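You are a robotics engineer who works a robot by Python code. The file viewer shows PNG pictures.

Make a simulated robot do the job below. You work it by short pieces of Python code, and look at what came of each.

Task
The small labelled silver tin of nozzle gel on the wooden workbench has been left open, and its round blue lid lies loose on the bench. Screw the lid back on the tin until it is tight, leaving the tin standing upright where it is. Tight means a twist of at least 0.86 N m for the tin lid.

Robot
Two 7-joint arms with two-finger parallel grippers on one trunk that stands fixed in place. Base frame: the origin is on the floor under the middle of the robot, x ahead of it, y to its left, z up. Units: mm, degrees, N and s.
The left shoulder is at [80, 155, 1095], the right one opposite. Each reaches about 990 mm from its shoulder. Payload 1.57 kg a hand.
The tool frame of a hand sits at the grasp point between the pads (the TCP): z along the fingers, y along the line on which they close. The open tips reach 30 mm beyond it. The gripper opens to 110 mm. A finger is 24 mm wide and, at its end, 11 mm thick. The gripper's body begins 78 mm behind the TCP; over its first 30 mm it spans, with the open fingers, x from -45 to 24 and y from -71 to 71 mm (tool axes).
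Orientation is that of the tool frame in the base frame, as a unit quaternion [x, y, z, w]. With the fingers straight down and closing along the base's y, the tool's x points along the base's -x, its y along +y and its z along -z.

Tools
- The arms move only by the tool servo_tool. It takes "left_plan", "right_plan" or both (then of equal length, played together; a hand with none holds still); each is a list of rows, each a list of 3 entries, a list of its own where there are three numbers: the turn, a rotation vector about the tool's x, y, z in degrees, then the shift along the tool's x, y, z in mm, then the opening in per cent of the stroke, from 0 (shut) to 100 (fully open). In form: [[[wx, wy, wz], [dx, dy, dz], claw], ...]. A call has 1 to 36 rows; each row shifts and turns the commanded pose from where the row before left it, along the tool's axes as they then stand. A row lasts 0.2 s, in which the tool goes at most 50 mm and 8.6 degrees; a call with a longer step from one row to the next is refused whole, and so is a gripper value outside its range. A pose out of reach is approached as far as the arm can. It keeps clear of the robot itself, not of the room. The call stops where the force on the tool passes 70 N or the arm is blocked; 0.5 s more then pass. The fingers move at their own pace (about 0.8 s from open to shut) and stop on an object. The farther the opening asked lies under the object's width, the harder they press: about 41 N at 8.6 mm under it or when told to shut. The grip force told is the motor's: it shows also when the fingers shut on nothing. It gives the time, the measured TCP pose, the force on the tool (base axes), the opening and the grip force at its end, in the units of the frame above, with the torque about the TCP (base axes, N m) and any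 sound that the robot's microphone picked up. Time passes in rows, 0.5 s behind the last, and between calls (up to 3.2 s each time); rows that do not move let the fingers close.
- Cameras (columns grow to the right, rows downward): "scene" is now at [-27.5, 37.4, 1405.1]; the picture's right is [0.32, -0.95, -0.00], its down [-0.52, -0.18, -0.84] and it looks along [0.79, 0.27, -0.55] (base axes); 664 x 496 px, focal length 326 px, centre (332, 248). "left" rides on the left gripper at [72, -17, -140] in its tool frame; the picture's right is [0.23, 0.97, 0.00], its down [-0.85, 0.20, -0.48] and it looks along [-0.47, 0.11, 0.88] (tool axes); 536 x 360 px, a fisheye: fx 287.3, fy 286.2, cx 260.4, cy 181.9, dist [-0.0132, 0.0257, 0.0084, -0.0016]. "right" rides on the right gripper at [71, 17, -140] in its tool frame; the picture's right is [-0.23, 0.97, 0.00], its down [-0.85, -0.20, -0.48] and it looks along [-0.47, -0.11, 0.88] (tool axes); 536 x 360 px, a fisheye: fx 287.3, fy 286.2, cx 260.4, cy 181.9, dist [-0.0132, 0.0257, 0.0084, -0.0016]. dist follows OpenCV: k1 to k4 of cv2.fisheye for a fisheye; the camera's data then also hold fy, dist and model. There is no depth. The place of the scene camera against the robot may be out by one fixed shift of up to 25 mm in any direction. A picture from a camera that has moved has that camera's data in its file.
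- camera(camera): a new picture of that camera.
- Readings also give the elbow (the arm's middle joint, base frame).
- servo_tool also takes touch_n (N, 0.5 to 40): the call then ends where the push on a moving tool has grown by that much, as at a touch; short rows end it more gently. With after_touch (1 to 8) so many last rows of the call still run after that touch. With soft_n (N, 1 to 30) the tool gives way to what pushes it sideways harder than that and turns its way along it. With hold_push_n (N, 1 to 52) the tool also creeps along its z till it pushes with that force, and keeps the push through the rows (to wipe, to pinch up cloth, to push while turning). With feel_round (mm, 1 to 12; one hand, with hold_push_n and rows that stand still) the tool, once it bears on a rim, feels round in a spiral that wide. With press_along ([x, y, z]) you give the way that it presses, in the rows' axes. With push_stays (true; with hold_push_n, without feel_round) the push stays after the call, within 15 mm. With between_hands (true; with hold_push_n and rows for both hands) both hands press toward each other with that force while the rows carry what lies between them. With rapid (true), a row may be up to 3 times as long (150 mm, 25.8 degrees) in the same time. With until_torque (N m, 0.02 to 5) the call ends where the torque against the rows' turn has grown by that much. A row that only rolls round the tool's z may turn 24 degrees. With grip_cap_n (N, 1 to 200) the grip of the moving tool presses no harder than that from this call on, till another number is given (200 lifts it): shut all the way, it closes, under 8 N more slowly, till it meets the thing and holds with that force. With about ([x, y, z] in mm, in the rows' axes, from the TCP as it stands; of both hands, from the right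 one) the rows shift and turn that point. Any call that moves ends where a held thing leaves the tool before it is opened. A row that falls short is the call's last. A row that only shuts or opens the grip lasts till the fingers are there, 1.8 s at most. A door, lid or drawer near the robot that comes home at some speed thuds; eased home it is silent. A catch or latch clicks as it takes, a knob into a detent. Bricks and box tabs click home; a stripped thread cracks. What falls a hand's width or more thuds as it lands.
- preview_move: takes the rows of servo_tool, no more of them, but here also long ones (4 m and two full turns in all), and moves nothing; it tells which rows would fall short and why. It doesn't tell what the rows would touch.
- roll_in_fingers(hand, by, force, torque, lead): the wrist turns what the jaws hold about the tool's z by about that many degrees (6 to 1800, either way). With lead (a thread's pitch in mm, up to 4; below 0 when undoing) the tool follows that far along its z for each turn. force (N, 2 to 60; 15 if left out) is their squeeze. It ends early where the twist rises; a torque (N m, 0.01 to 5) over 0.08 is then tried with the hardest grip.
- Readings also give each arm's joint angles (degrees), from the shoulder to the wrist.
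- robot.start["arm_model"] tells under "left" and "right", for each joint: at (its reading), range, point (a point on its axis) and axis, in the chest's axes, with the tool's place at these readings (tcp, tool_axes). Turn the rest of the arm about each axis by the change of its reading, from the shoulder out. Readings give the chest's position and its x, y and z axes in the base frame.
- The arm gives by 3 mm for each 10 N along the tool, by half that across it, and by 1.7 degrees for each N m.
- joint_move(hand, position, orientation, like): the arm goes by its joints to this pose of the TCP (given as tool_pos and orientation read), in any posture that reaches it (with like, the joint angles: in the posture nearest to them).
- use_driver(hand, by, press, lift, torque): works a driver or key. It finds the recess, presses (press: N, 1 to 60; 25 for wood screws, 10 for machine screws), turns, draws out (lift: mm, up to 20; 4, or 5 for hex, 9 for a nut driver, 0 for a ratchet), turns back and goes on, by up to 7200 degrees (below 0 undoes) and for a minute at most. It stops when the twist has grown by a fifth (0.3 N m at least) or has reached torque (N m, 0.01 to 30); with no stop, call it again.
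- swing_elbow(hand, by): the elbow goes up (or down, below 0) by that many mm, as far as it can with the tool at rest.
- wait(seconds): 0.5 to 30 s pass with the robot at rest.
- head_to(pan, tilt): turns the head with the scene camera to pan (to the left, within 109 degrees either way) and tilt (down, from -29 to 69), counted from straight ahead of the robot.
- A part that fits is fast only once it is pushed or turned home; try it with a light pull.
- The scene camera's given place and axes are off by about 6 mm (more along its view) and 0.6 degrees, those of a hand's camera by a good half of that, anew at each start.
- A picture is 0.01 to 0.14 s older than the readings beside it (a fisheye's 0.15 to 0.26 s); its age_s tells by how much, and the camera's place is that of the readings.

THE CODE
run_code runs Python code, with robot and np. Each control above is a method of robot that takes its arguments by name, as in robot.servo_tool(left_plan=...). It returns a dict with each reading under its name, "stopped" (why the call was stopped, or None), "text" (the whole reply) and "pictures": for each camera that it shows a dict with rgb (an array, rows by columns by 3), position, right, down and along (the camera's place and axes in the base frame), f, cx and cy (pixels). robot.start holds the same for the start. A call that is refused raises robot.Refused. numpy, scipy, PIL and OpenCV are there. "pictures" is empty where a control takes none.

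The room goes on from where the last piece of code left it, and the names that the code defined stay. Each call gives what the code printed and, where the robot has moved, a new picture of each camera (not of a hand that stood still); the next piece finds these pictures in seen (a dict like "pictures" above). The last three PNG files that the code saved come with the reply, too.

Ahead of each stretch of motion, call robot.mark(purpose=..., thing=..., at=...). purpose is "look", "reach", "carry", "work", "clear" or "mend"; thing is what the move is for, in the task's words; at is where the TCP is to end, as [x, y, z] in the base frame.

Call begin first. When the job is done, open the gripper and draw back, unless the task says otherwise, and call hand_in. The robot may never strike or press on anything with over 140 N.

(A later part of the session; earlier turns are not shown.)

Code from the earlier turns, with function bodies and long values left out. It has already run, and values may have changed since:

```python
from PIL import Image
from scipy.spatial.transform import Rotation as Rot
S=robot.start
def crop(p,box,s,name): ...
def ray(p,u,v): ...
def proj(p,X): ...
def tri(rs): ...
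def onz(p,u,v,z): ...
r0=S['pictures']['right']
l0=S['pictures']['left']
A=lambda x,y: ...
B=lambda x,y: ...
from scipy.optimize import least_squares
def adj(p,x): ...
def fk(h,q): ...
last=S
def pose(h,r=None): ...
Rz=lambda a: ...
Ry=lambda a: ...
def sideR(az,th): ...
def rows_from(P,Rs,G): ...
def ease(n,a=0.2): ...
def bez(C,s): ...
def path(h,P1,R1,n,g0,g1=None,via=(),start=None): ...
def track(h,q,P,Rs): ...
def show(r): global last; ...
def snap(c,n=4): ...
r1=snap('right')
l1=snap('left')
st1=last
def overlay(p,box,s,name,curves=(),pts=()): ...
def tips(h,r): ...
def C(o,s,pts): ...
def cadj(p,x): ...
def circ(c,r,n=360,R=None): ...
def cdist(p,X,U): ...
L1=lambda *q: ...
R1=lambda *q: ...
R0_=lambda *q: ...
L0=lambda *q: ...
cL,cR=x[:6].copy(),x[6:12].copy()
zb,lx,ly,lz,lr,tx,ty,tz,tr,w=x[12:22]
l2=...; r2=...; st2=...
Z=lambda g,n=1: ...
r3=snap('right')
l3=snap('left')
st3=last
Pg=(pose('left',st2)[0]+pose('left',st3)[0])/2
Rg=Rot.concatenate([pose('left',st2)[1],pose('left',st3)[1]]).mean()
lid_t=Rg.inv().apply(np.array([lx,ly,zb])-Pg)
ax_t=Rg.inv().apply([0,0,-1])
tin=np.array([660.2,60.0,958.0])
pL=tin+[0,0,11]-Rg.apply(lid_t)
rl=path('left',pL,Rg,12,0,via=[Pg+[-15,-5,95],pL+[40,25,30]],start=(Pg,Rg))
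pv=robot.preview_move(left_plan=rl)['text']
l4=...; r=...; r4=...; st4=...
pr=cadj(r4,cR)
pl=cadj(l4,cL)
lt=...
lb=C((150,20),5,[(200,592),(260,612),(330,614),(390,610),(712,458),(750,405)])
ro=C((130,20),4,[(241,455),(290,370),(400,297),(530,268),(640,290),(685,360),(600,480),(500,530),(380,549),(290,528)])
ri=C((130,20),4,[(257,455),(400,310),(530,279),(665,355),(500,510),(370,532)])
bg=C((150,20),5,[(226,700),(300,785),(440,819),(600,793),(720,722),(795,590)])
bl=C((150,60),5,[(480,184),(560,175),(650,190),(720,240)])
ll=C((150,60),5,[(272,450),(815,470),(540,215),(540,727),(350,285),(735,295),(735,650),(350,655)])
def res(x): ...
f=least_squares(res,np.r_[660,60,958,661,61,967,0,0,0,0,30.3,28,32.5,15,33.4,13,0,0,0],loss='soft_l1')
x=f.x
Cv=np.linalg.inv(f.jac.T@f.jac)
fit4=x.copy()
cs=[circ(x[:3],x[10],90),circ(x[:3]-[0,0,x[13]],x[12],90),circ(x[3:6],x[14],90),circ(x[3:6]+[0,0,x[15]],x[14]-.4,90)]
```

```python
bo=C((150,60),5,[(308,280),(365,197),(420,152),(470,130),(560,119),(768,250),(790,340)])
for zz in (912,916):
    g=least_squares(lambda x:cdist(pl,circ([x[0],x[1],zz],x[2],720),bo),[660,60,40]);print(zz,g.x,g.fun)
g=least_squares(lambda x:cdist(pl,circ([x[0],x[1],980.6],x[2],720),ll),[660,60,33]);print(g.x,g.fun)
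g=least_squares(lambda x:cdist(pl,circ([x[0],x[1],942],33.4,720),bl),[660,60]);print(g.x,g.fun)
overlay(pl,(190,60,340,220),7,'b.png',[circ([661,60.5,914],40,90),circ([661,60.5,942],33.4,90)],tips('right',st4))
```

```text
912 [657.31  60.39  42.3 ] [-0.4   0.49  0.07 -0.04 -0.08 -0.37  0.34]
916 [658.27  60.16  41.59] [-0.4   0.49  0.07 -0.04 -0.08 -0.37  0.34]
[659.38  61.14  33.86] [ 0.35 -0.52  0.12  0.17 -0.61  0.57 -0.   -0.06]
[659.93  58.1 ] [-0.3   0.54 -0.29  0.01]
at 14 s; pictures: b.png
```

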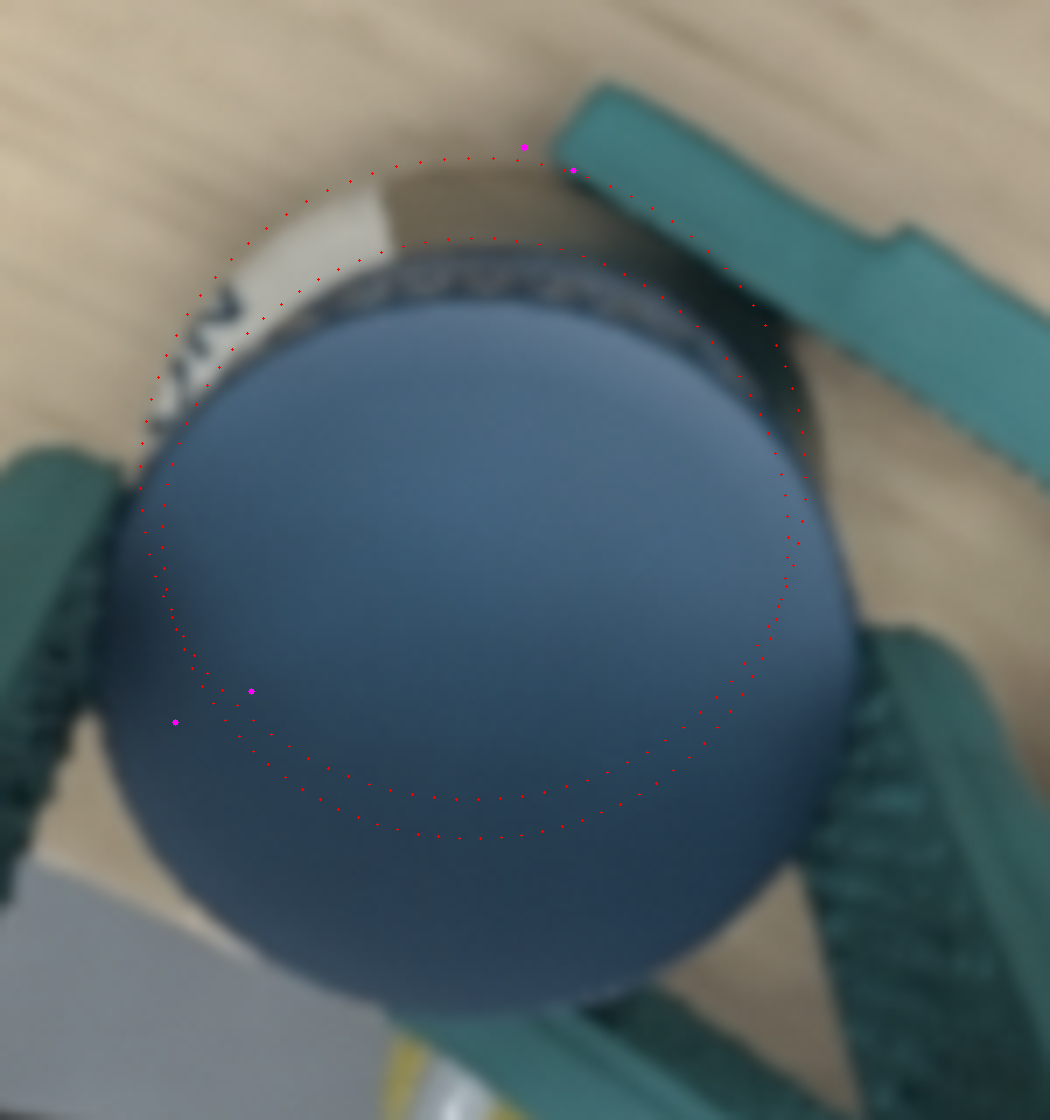

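```python
P0,R0=pose('left')
steps=[[-.6,-1.1,-2],[-.3,-.5,-3],[0,0,-2.5]]+[[0,0,-1.4]]*10
rl=[[[0,0,0],Rg.inv().apply(s).tolist(),0] for s in steps]
robot.mark(purpose='carry',thing='blue lid onto the tin',at=(P0+[-.9,-1.6,-18]).tolist())
r=robot.servo_tool(left_plan=rl,touch_n=4);show(r)
r5=snap('right');l5=snap('left');st5=last
T=fit4[:3];dz=pose('left')[0][2]-P0[2];print(dz)
lidc=lambda z:[circ([T[0],T[1],z],33.1,90),circ([T[0],T[1],z+13.7],32.7,90),circ(T-[0,0,15.7],33.46,90)]
overlay(cadj(r5,cR),(150,20,380,240),5,'a.png',lidc(fit4[5]+dz))
```

```text
time_s: 16.5
left_tool_pos: [657.1, 60.6, 983.3]
left_orientation: [0.966, -0.257, 0.042, 0.01]
left_force: [-0.9, 2.4, -0.1]
left_wrist_torque: [0.03, -0.01, 0.02]
left_finger_gap: 66.3
left_grasp_force: 41.4
left_joint angles: [-27.6, 38.3, -25.2, 90.7, 10.2, 50.4, 151.5]
left_elbow: [327.7, 91.2, 1393.6]
right_tool_pos: [650.8, 49.5, 926.1]
right_orientation: [0.76, 0.289, 0.542, -0.21]
right_force: [0.6, -2.5, 0.8]
right_wrist_torque: [0.02, 0.02, -0.01]
right_finger_gap: 77.6
right_grasp_force: 41.3
right_joint angles: [3.4, 46.8, 10.0, 125.8, 144.8, 54.7, -8.9]
right_elbow: [391.0, -204.9, 1331.6]
left joints allow a turn about the tool's z of: [360.0, -50.0]
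chest position: [83.1, 1.1, 1093.5]
chest axes: [[1.0, 0.0, -0.0037], [0.0, 1.0, 0.0002], [0.0037, -0.0002, 1.0]]
head pan, tilt: [18.8, 33.0]
stopped in row 13 (left hand): the force on the tool changed by as much as was asked; the commanded pose now lies on the row's line, as far along as the tool got
-17.800000000000068
at 17 s; pictures: scene, left, a.png
```

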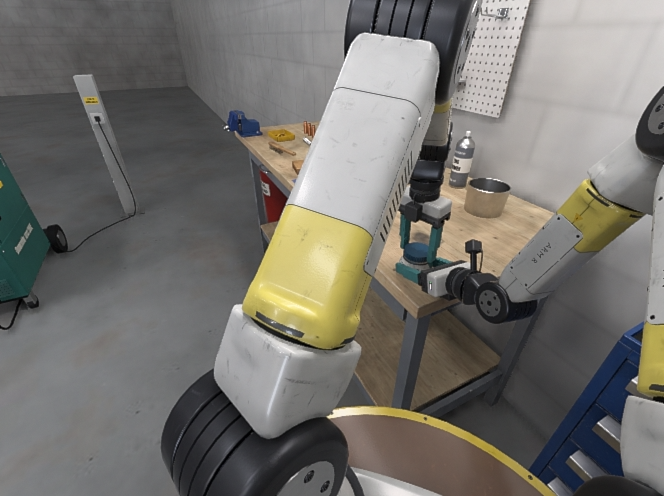

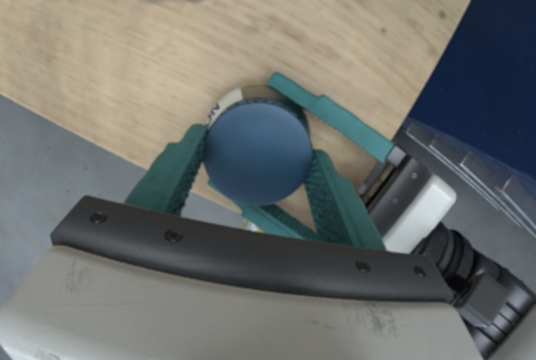

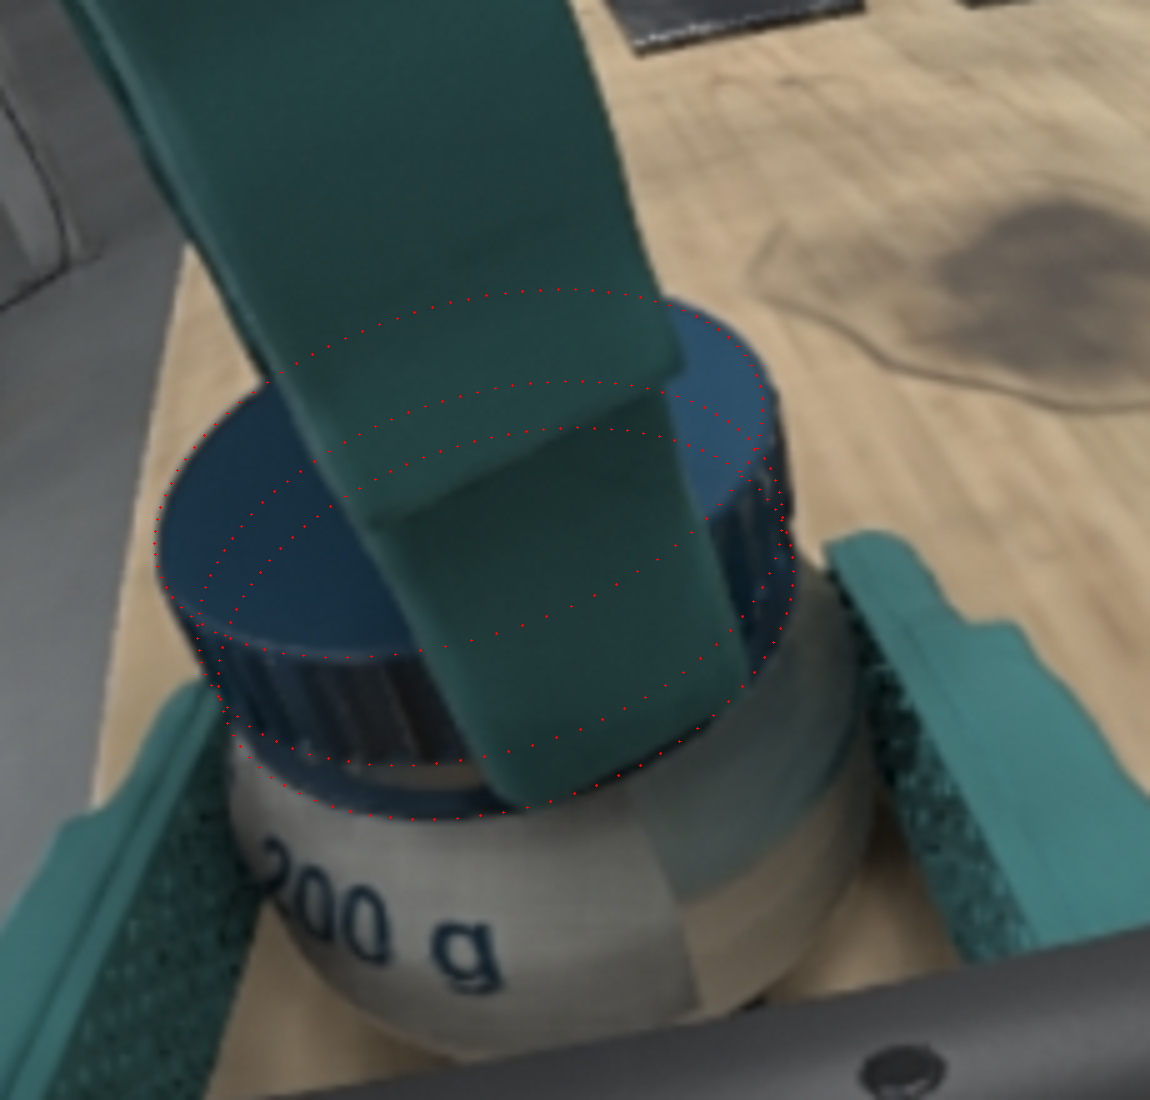

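```python
P1_,R1_=pose('left',st1);pc=cadj(l1,cL)
pt=dict(pc);pt['position']=R1_.inv().apply(pc['position']-P1_)
for k in('right','down','along'):pt[k]=R1_.inv().apply(pc[k])
g=least_squares(lambda x:cdist(pt,circ([x[0],x[1],20.3],x[2],720,Ry(-5.1)),ll),[0,0,33]);print(g.x)
ax_t=pose('left')[1].inv().apply([0,0,-1]);ax_t=(ax_t+Rg.inv().apply([0,0,-1]));ax_t/=np.linalg.norm(ax_t)
ab=[float((g.x[0]+1.47)/2),0.0,20.3];print(ab,ax_t*100)
def turn(angs,shift=None):
    rl=[[(ax_t*a).tolist(),[0,0,0],0] for a in angs]
    if shift is not None: rl[0][1]=pose('left')[1].inv().apply(shift).tolist()
    return rl
rl=turn([2,5]+[8]*29+[6,5,4,4,4],[0,.5,0])
pv=robot.preview_move(left_plan=rl)['text'];print(pv)
if 'every row' in pv and abs(ab[0])<4:
    robot.mark(purpose='work',thing='screw blue lid on the tin',at=[662,63,980])
    r=robot.servo_tool(left_plan=rl,about=ab,hold_push_n=6,press_along=ax_t.tolist(),until_torque=0.35);show(r)
    r6=snap('right');st6=last
    overlay(cadj(r6,cR),(150,20,380,240),5,'a.png',lidc(fit4[5]+pose('left')[0][2]-P0[2]))
```

```text
[ 1.9   0.41 33.14]
[1.6829713429797373, 0.0, 20.3] [-8.79  0.17 99.61]
every row is in reach
time_s: 23.8
left_tool_pos: [660.8, 56.1, 981.1]
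left_orientation: [0.759, 0.649, 0.033, -0.031]
left_force: [0.6, 1.7, -0.2]
left_wrist_torque: [0.0, 0.03, -0.48]
left_finger_gap: 66.3
left_grasp_force: 41.2
left_joint angles: [3.4, 42.8, 27.2, 84.5, -35.8, 64.9, -63.1]
left_elbow: [373.9, 196.6, 1356.6]
right_tool_pos: [649.3, 48.3, 925.0]
right_orientation: [0.761, 0.289, 0.542, -0.209]
right_force: [0.0, -1.3, -0.8]
right_wrist_torque: [-0.01, -0.02, 0.44]
right_finger_gap: 76.8
right_grasp_force: 38.7
right_joint angles: [3.5, 46.7, 10.0, 125.8, 144.4, 54.6, -8.8]
right_elbow: [392.3, -204.4, 1331.2]
left joints allow a turn about the tool's z of: [120.0, -290.0]
chest position: [83.3, 1.2, 1093.5]
chest axes: [[1.0, 0.0, -0.0039], [0.0, 1.0, 0.0001], [0.0039, -0.0001, 1.0]]
head pan, tilt: [18.8, 33.0]
stopped in row 35 (left hand): the torque grew by the amount asked; the commanded pose is now the measured one
at 24 s; pictures: scene, left, a.png
```

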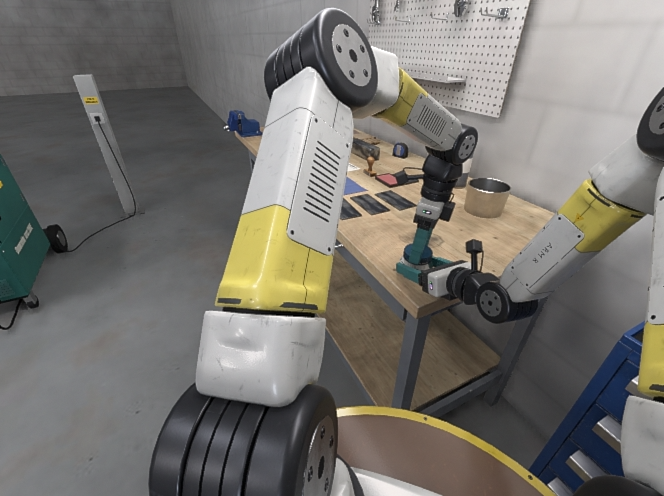

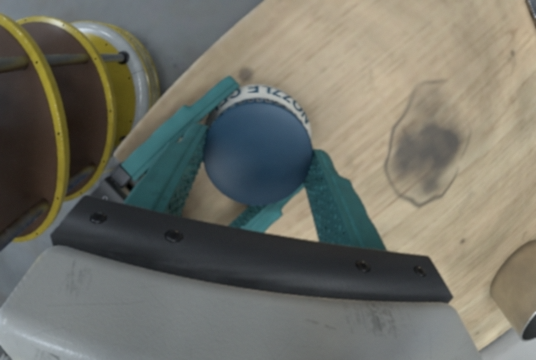

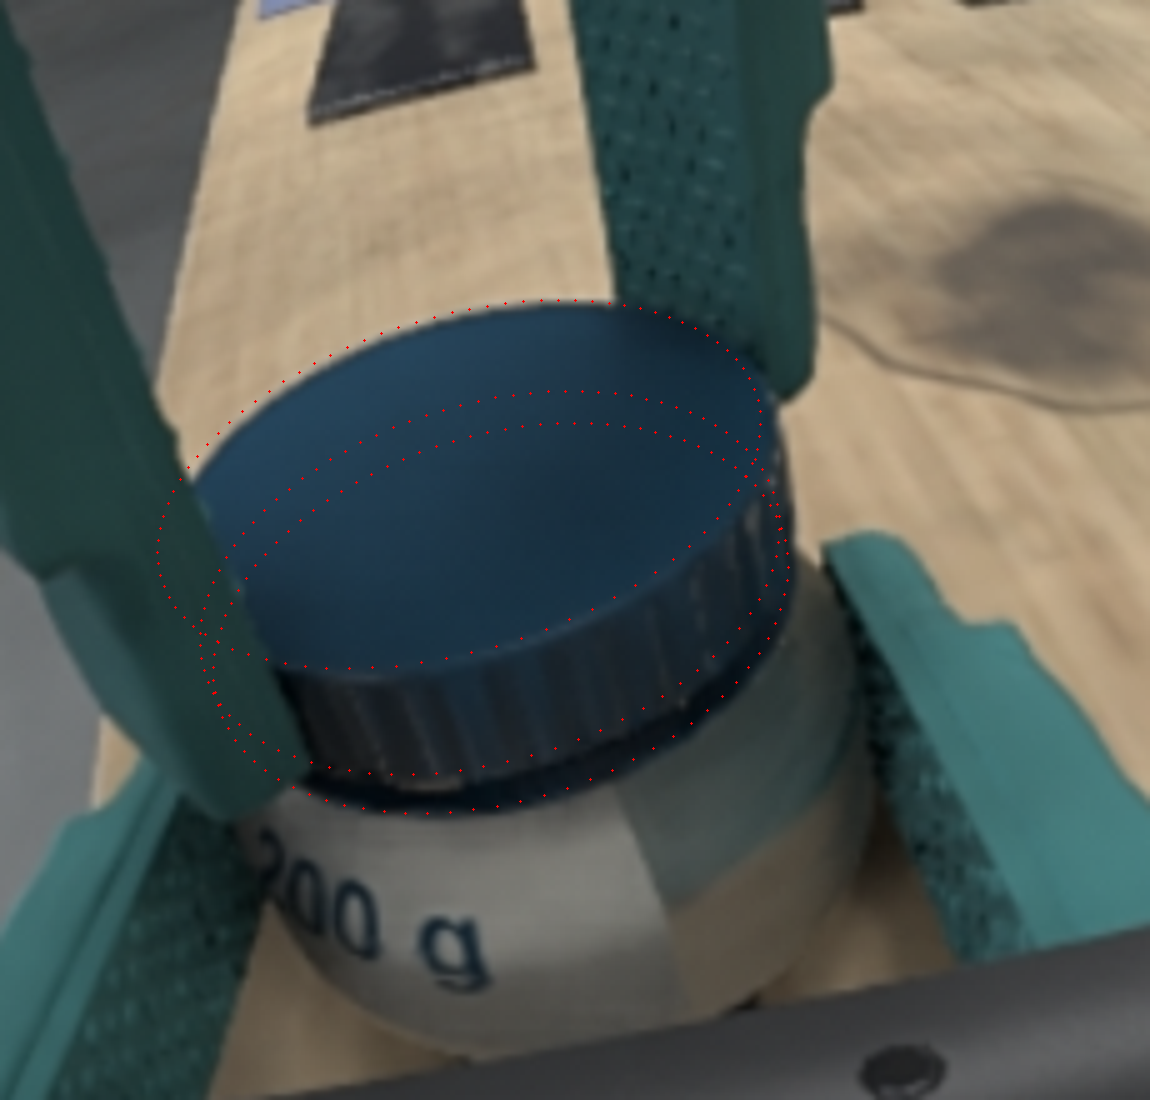

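```python
robot.mark(purpose='work',thing='tighten blue lid on the tin',at=[661,57,980])
r=robot.wait(seconds=0.5);last=r;t0=-r['left_wrist_torque'][2];print(r['left_wrist_torque'],r['right_wrist_torque'])
r=robot.servo_tool(left_plan=turn([1.3]*30),about=ab,hold_push_n=6,press_along=ax_t.tolist(),until_torque=float(1.06-t0));show(r)
r7=snap('right');st7=last
print('turned',(pose('left',st7)[1]*pose('left',st6)[1].inv()).as_rotvec(degrees=True))
overlay(cadj(r7,cR),(150,20,380,240),5,'a.png',lidc(946))
```

```text
[0.06, -0.09, -0.46] [-0.02, 0.03, 0.47]
time_s: 26.9
left_tool_pos: [661.0, 55.9, 981.1]
left_orientation: [0.787, 0.615, 0.034, -0.028]
left_force: [0.9, 0.3, -0.1]
left_wrist_torque: [0.0, 0.0, -0.01]
left_finger_gap: 66.3
left_grasp_force: 41.2
left_joint angles: [4.0, 42.8, 28.1, 84.9, -36.5, 64.6, -67.5]
left_elbow: [371.6, 196.1, 1354.0]
right_tool_pos: [649.6, 48.3, 925.0]
right_orientation: [0.765, 0.28, 0.544, -0.202]
right_force: [-0.7, 0.0, 0.1]
right_wrist_torque: [0.02, -0.01, -0.01]
right_finger_gap: 76.6
right_grasp_force: 37.5
right_joint angles: [2.7, 46.6, 9.8, 126.4, 147.3, 55.2, -9.8]
right_elbow: [391.1, -200.2, 1329.0]
left joints allow a turn about the tool's z of: [120.0, -290.0]
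chest position: [83.3, 1.3, 1093.5]
chest axes: [[1.0, 0.0, -0.0039], [0.0, 1.0, 0.0], [0.0039, 0.0, 1.0]]
head pan, tilt: [18.8, 33.0]
stopped in row 7 (left hand): the torque grew by the amount asked; the commanded pose is now the measured one
turned [-0.16 -0.08 -5.06]
at 27 s; pictures: scene, left, a.png
```

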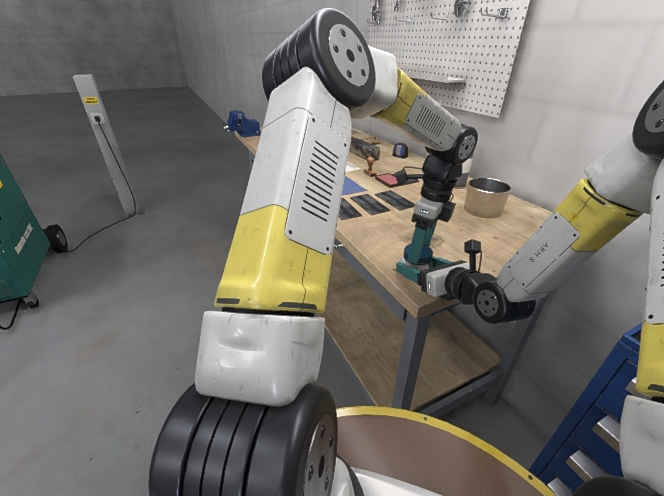

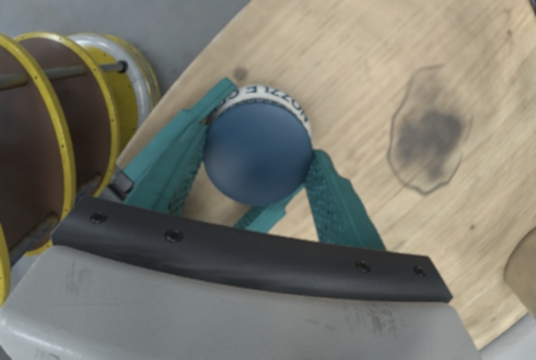

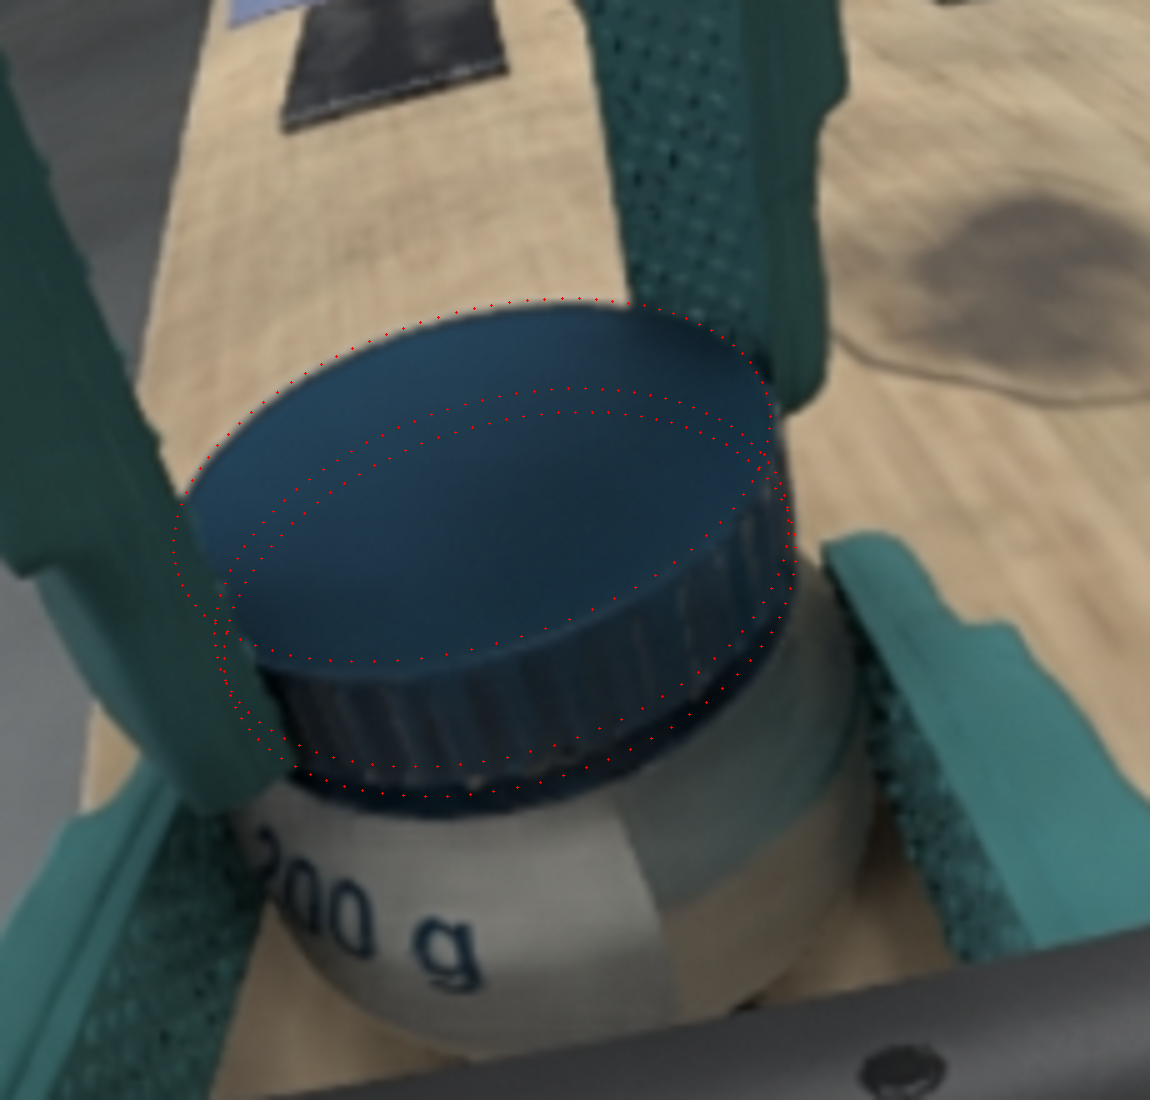

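```python
robot.mark(purpose='work',thing='tighten blue lid on the tin',at=[661,56,981])
r=robot.servo_tool(left_plan=turn([0.8]*25),about=ab,hold_push_n=6,press_along=ax_t.tolist(),until_torque=1.05);show(r)
r8=snap('right');st8=last
print('turned',(pose('left',st8)[1]*pose('left',st7)[1].inv()).as_rotvec(degrees=True))
crop(r8,(150,20,380,240),5,'a.png')
```

```text
time_s: 32.9
left_tool_pos: [661.3, 54.2, 980.9]
left_orientation: [0.832, 0.554, 0.035, -0.025]
left_force: [0.4, -0.8, -0.2]
left_wrist_torque: [-0.02, -0.02, 0.13]
left_finger_gap: 66.3
left_grasp_force: 40.4
left_joint angles: [5.1, 42.8, 29.8, 85.7, -37.9, 64.0, -75.1]
left_elbow: [370.4, 205.2, 1358.7]
right_tool_pos: [649.6, 47.9, 925.0]
right_orientation: [0.77, 0.269, 0.546, -0.193]
right_force: [-0.9, 1.1, 0.1]
right_wrist_torque: [-0.02, -0.06, -0.1]
right_finger_gap: 76.6
right_grasp_force: 38.0
right_joint angles: [1.8, 46.6, 9.7, 127.0, 150.3, 56.0, -10.8]
right_elbow: [390.1, -197.8, 1332.1]
left joints allow a turn about the tool's z of: [110.0, -300.0]
chest position: [83.2, 1.3, 1093.5]
chest axes: [[1.0, -0.0001, -0.0038], [0.0001, 1.0, 0.0], [0.0038, 0.0, 1.0]]
head pan, tilt: [18.8, 33.0]
stopped in row 14 (left hand): the torque grew by the amount asked; the commanded pose is now the measured one
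turned [-0.11  0.07 -8.69]
at 33 s; pictures: scene, left, a.png
```

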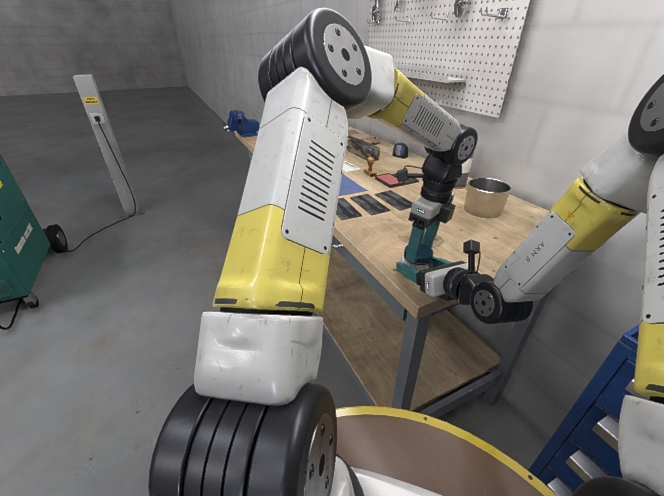

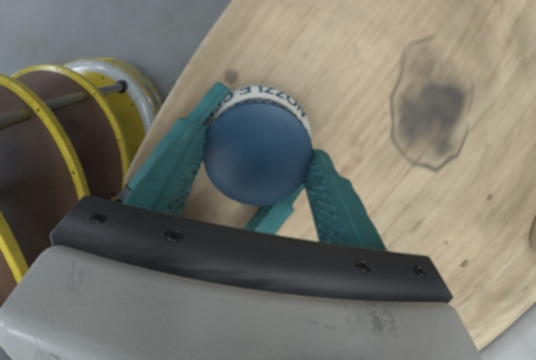

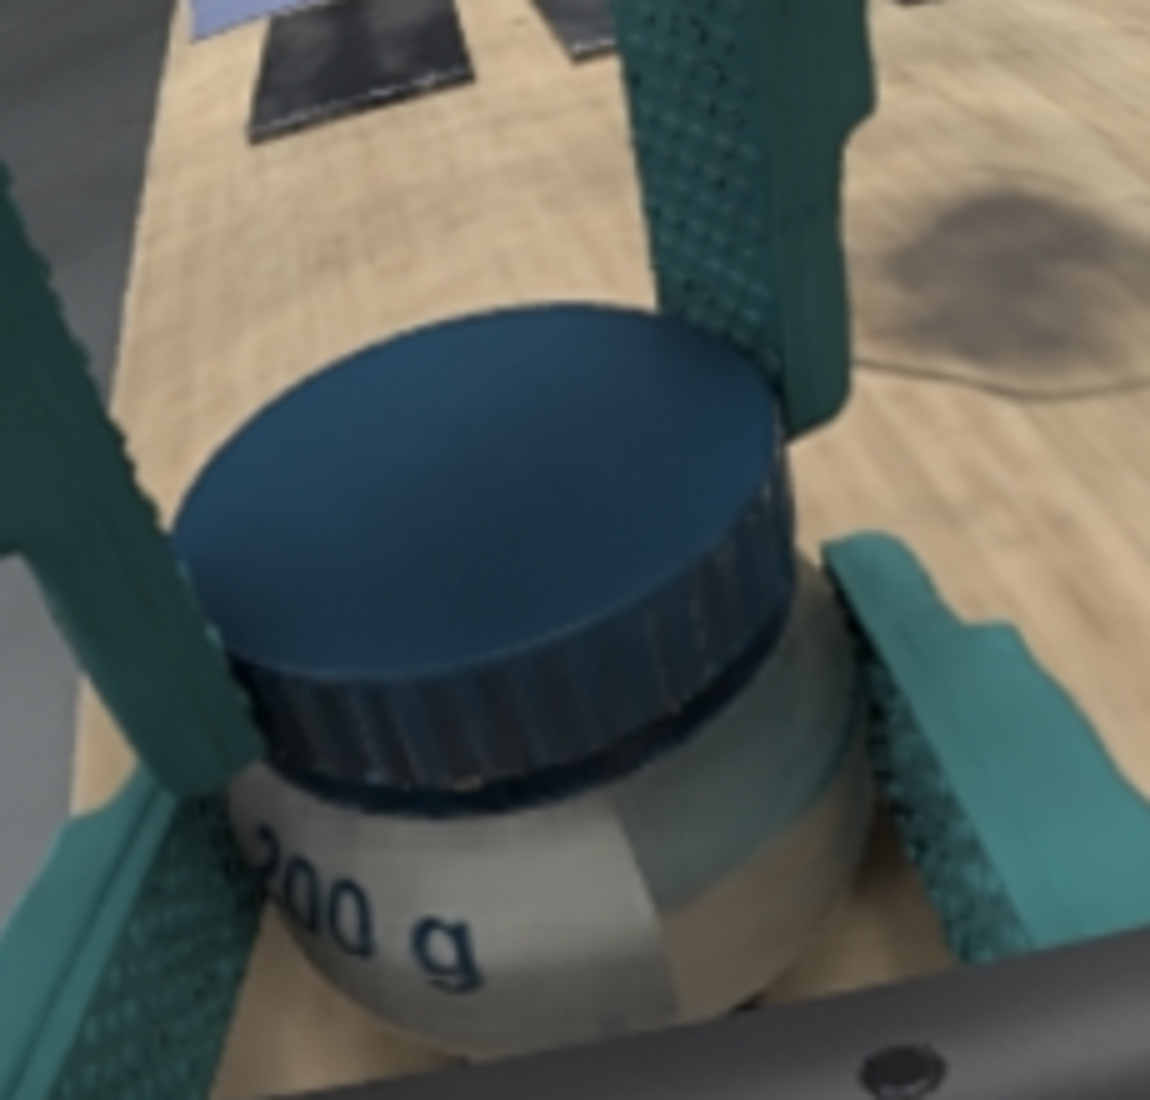

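```python
r=robot.wait(seconds=1);last=r;print(r['left_wrist_torque'],r['right_wrist_torque'],r['left_force'],r['right_force'])
sts=[st5,st6,st7,st8,r]
for a,b in zip(sts,sts[1:]):print([(pose(h,b)[1]*pose(h,a)[1].inv()).as_rotvec(degrees=True) for h in('left','right')])
from scipy.ndimage import map_coordinates
pp=cadj(r6,cR)
e=C((150,20),5,[(172,535),(250,410),(400,330),(560,303),(740,365),(740,510),(560,640),(380,680),(260,660)])
g=least_squares(lambda x:cdist(pp,circ(x,32.7,720),e),[661,60,960]);c=g.x;print(c,g.fun)
az=np.radians(np.arange(170,290,.125));zz=np.arange(1,-18,-.125)
out=[]
for p in (r6,r7,r8):
    X=np.array([[c[0]+33.1*np.cos(a),c[1]+33.1*np.sin(a),c[2]+z] for z in zz for a in az]);U=proj(pp,X)
    out.append(np.stack([map_coordinates(p['rgb'][...,k],[U[:,1],U[:,0]],order=3).reshape(len(zz),-1) for k in range(3)],2))
Image.fromarray(np.clip(np.vstack(out)*3,0,255).astype(np.uint8)).save('a.png')
```

```text
[-0.01, 0.01, 0.04] [-0.03, 0.03, -0.06] [1.1, -0.3, -0.4] [0.5, -0.1, -0.8]
[array([  0.24,  -0.2 , 110.87]), array([-0.11,  0.03, -0.1 ])]
[array([-0.16, -0.08, -5.06]), array([-0.08,  0.06, -1.4 ])]
[array([-0.11,  0.07, -8.69]), array([-0.15,  0.1 , -1.73])]
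[array([0., 0., 0.]), array([0., 0., 0.])]
[661.78  59.57 960.49] [ 0.88 -0.89 -0.79 -0.46  0.77  0.15 -0.66 -0.77  0.59]
at 34 s; pictures: scene, a.png
```

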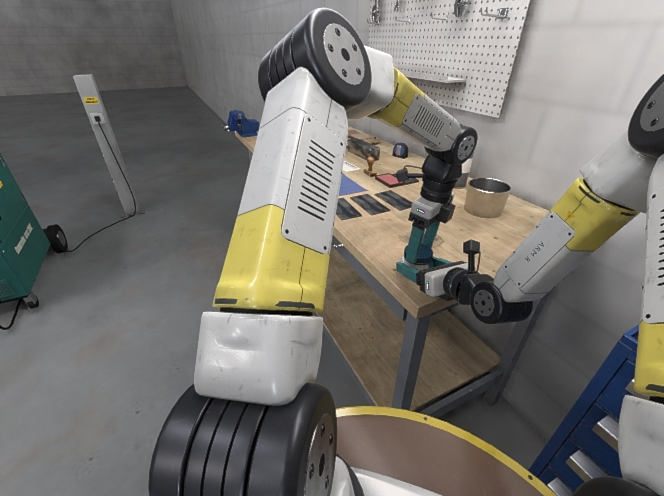

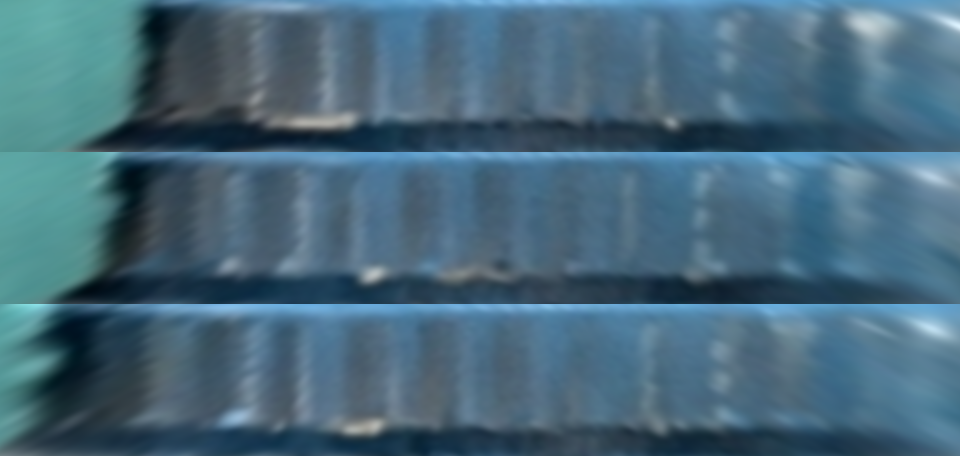

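```python
PL,RLc=pose('left');PR,RRc=pose('right')
d=RRc.apply([0,0,1]);d[2]=0;d/=np.linalg.norm(d)
pL=PL+[-40,90,140];pR=PR-105*d+[0,0,70]
rl=Z(76)+path('left',pL,RLc,10,76,via=[PL+[0,0,90]])
rr=Z(95)+path('right',pR,RRc,10,95,via=[PR-65*d+[0,0,10]])
pv=robot.preview_move(left_plan=rl,right_plan=rr)['text'];print(pv)
if 'every row' in pv:
    robot.mark(purpose='clear',thing='closed tin of nozzle gel',at=pL.tolist())
    r=robot.servo_tool(left_plan=rl,right_plan=rr);show(r)
    r9=snap('right');s9=snap('scene')
    overlay(cadj(r9,cR),(160,50,340,230),6,'a.png',[circ([660.5,59,960.3],32.7,60),circ([660.5,59,942],33.4,60)]);crop(s9,(350,200,470,320),8,'b.png')
```

```text
every row is in reach
time_s: 37.0
left_tool_pos: [620.4, 144.6, 1121.3]
left_orientation: [0.832, 0.554, 0.034, -0.025]
left_force: [0.1, 0.6, 0.3]
left_wrist_torque: [0.03, -0.01, 0.02]
left_finger_gap: 83.3
left_grasp_force: 0.1
left_joint angles: [15.2, 26.8, 33.2, 85.9, -29.2, 75.2, -88.9]
left_elbow: [285.8, 242.4, 1423.3]
right_tool_pos: [566.5, -16.4, 996.9]
right_orientation: [0.77, 0.268, 0.545, -0.193]
right_force: [-0.3, -0.5, 0.1]
right_wrist_torque: [-0.01, -0.02, 0.02]
right_finger_gap: 104.6
right_grasp_force: 0.0
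right_joint angles: [8.7, 29.3, 8.2, 144.0, 141.9, 57.4, -6.5]
right_elbow: [304.6, -234.1, 1409.5]
left joints allow a turn about the tool's z of: [100.0, -280.0]
right joints allow a turn about the tool's z of: [220.0, -240.0]
chest position: [83.7, 1.7, 1094.1]
chest axes: [[1.0, 0.0, -0.0032], [0.0, 1.0, 0.0], [0.0032, 0.0, 1.0]]
head pan, tilt: [18.8, 33.0]
at 37 s; pictures: scene, right, left, a.png, b.png
```

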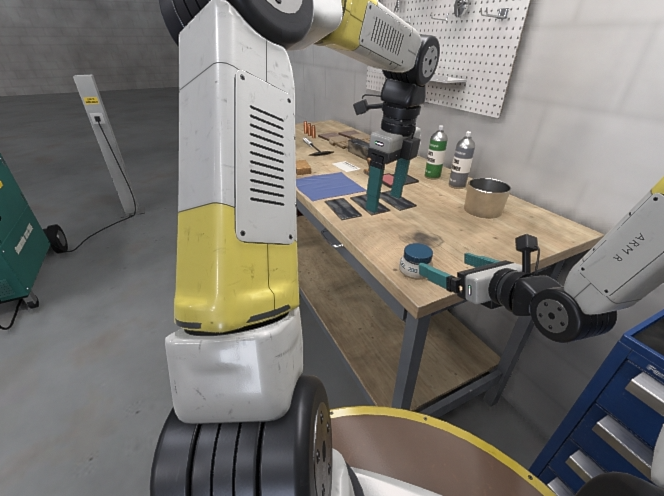

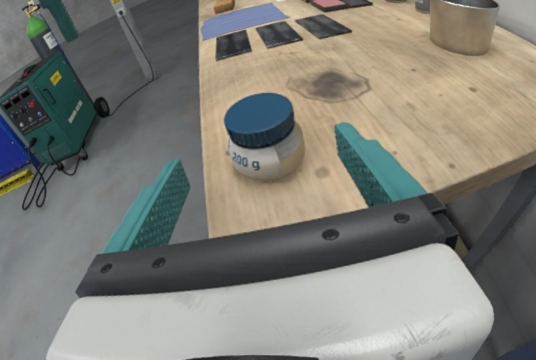

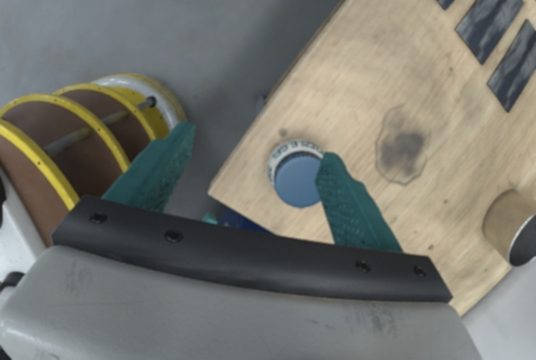

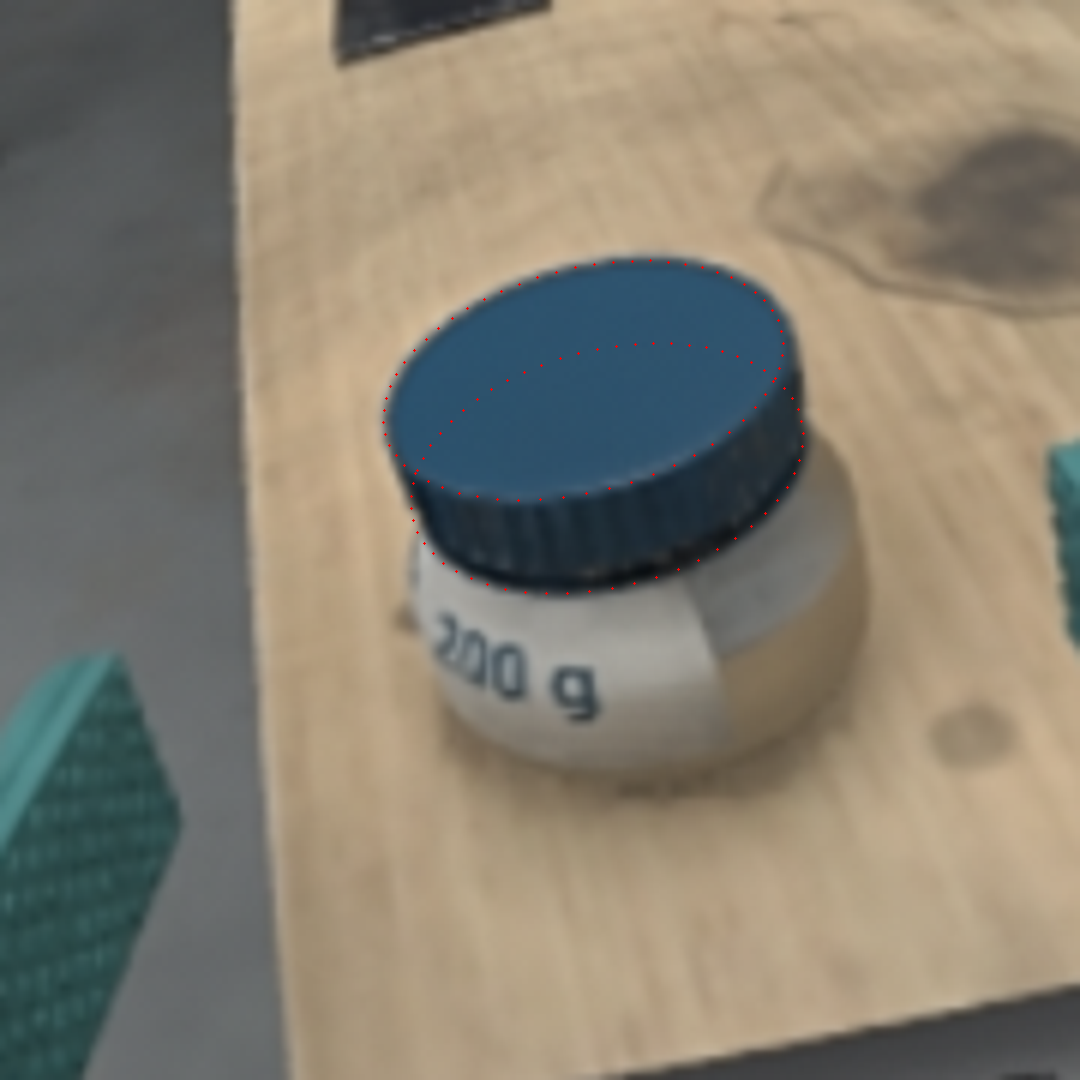

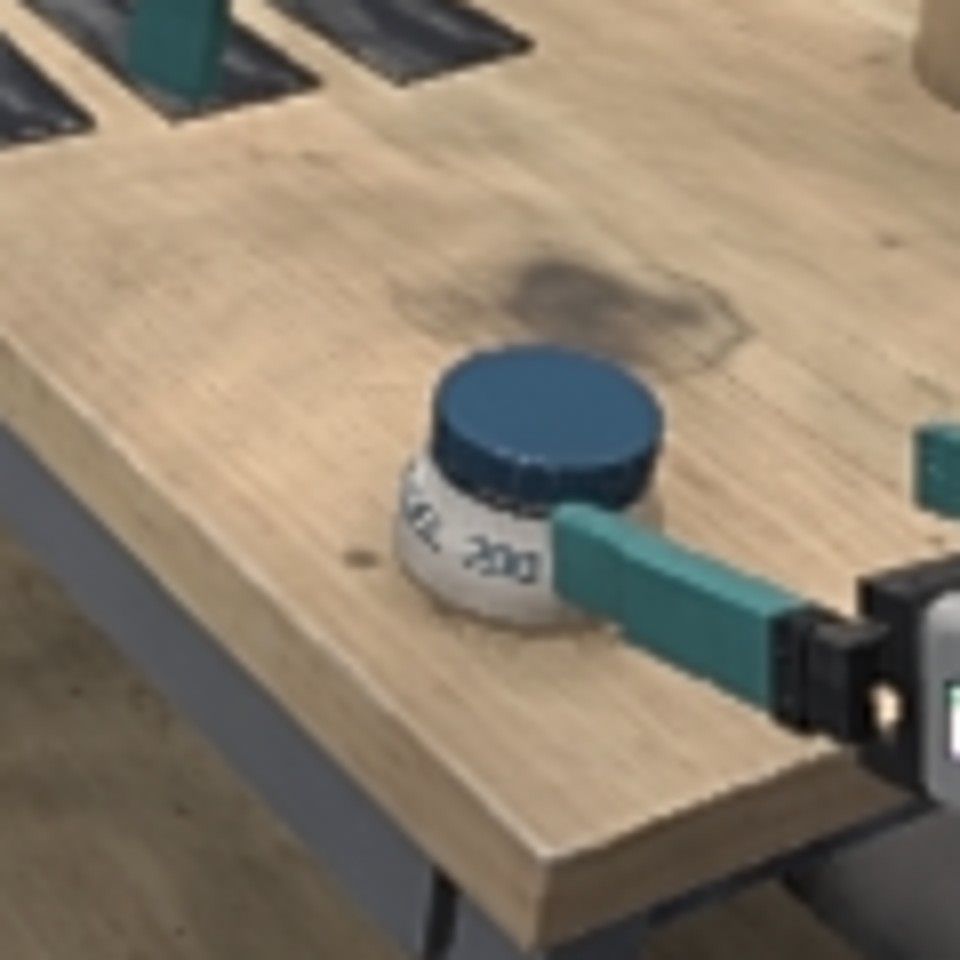

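Request:
hand_in()

```text
Handed in.
```

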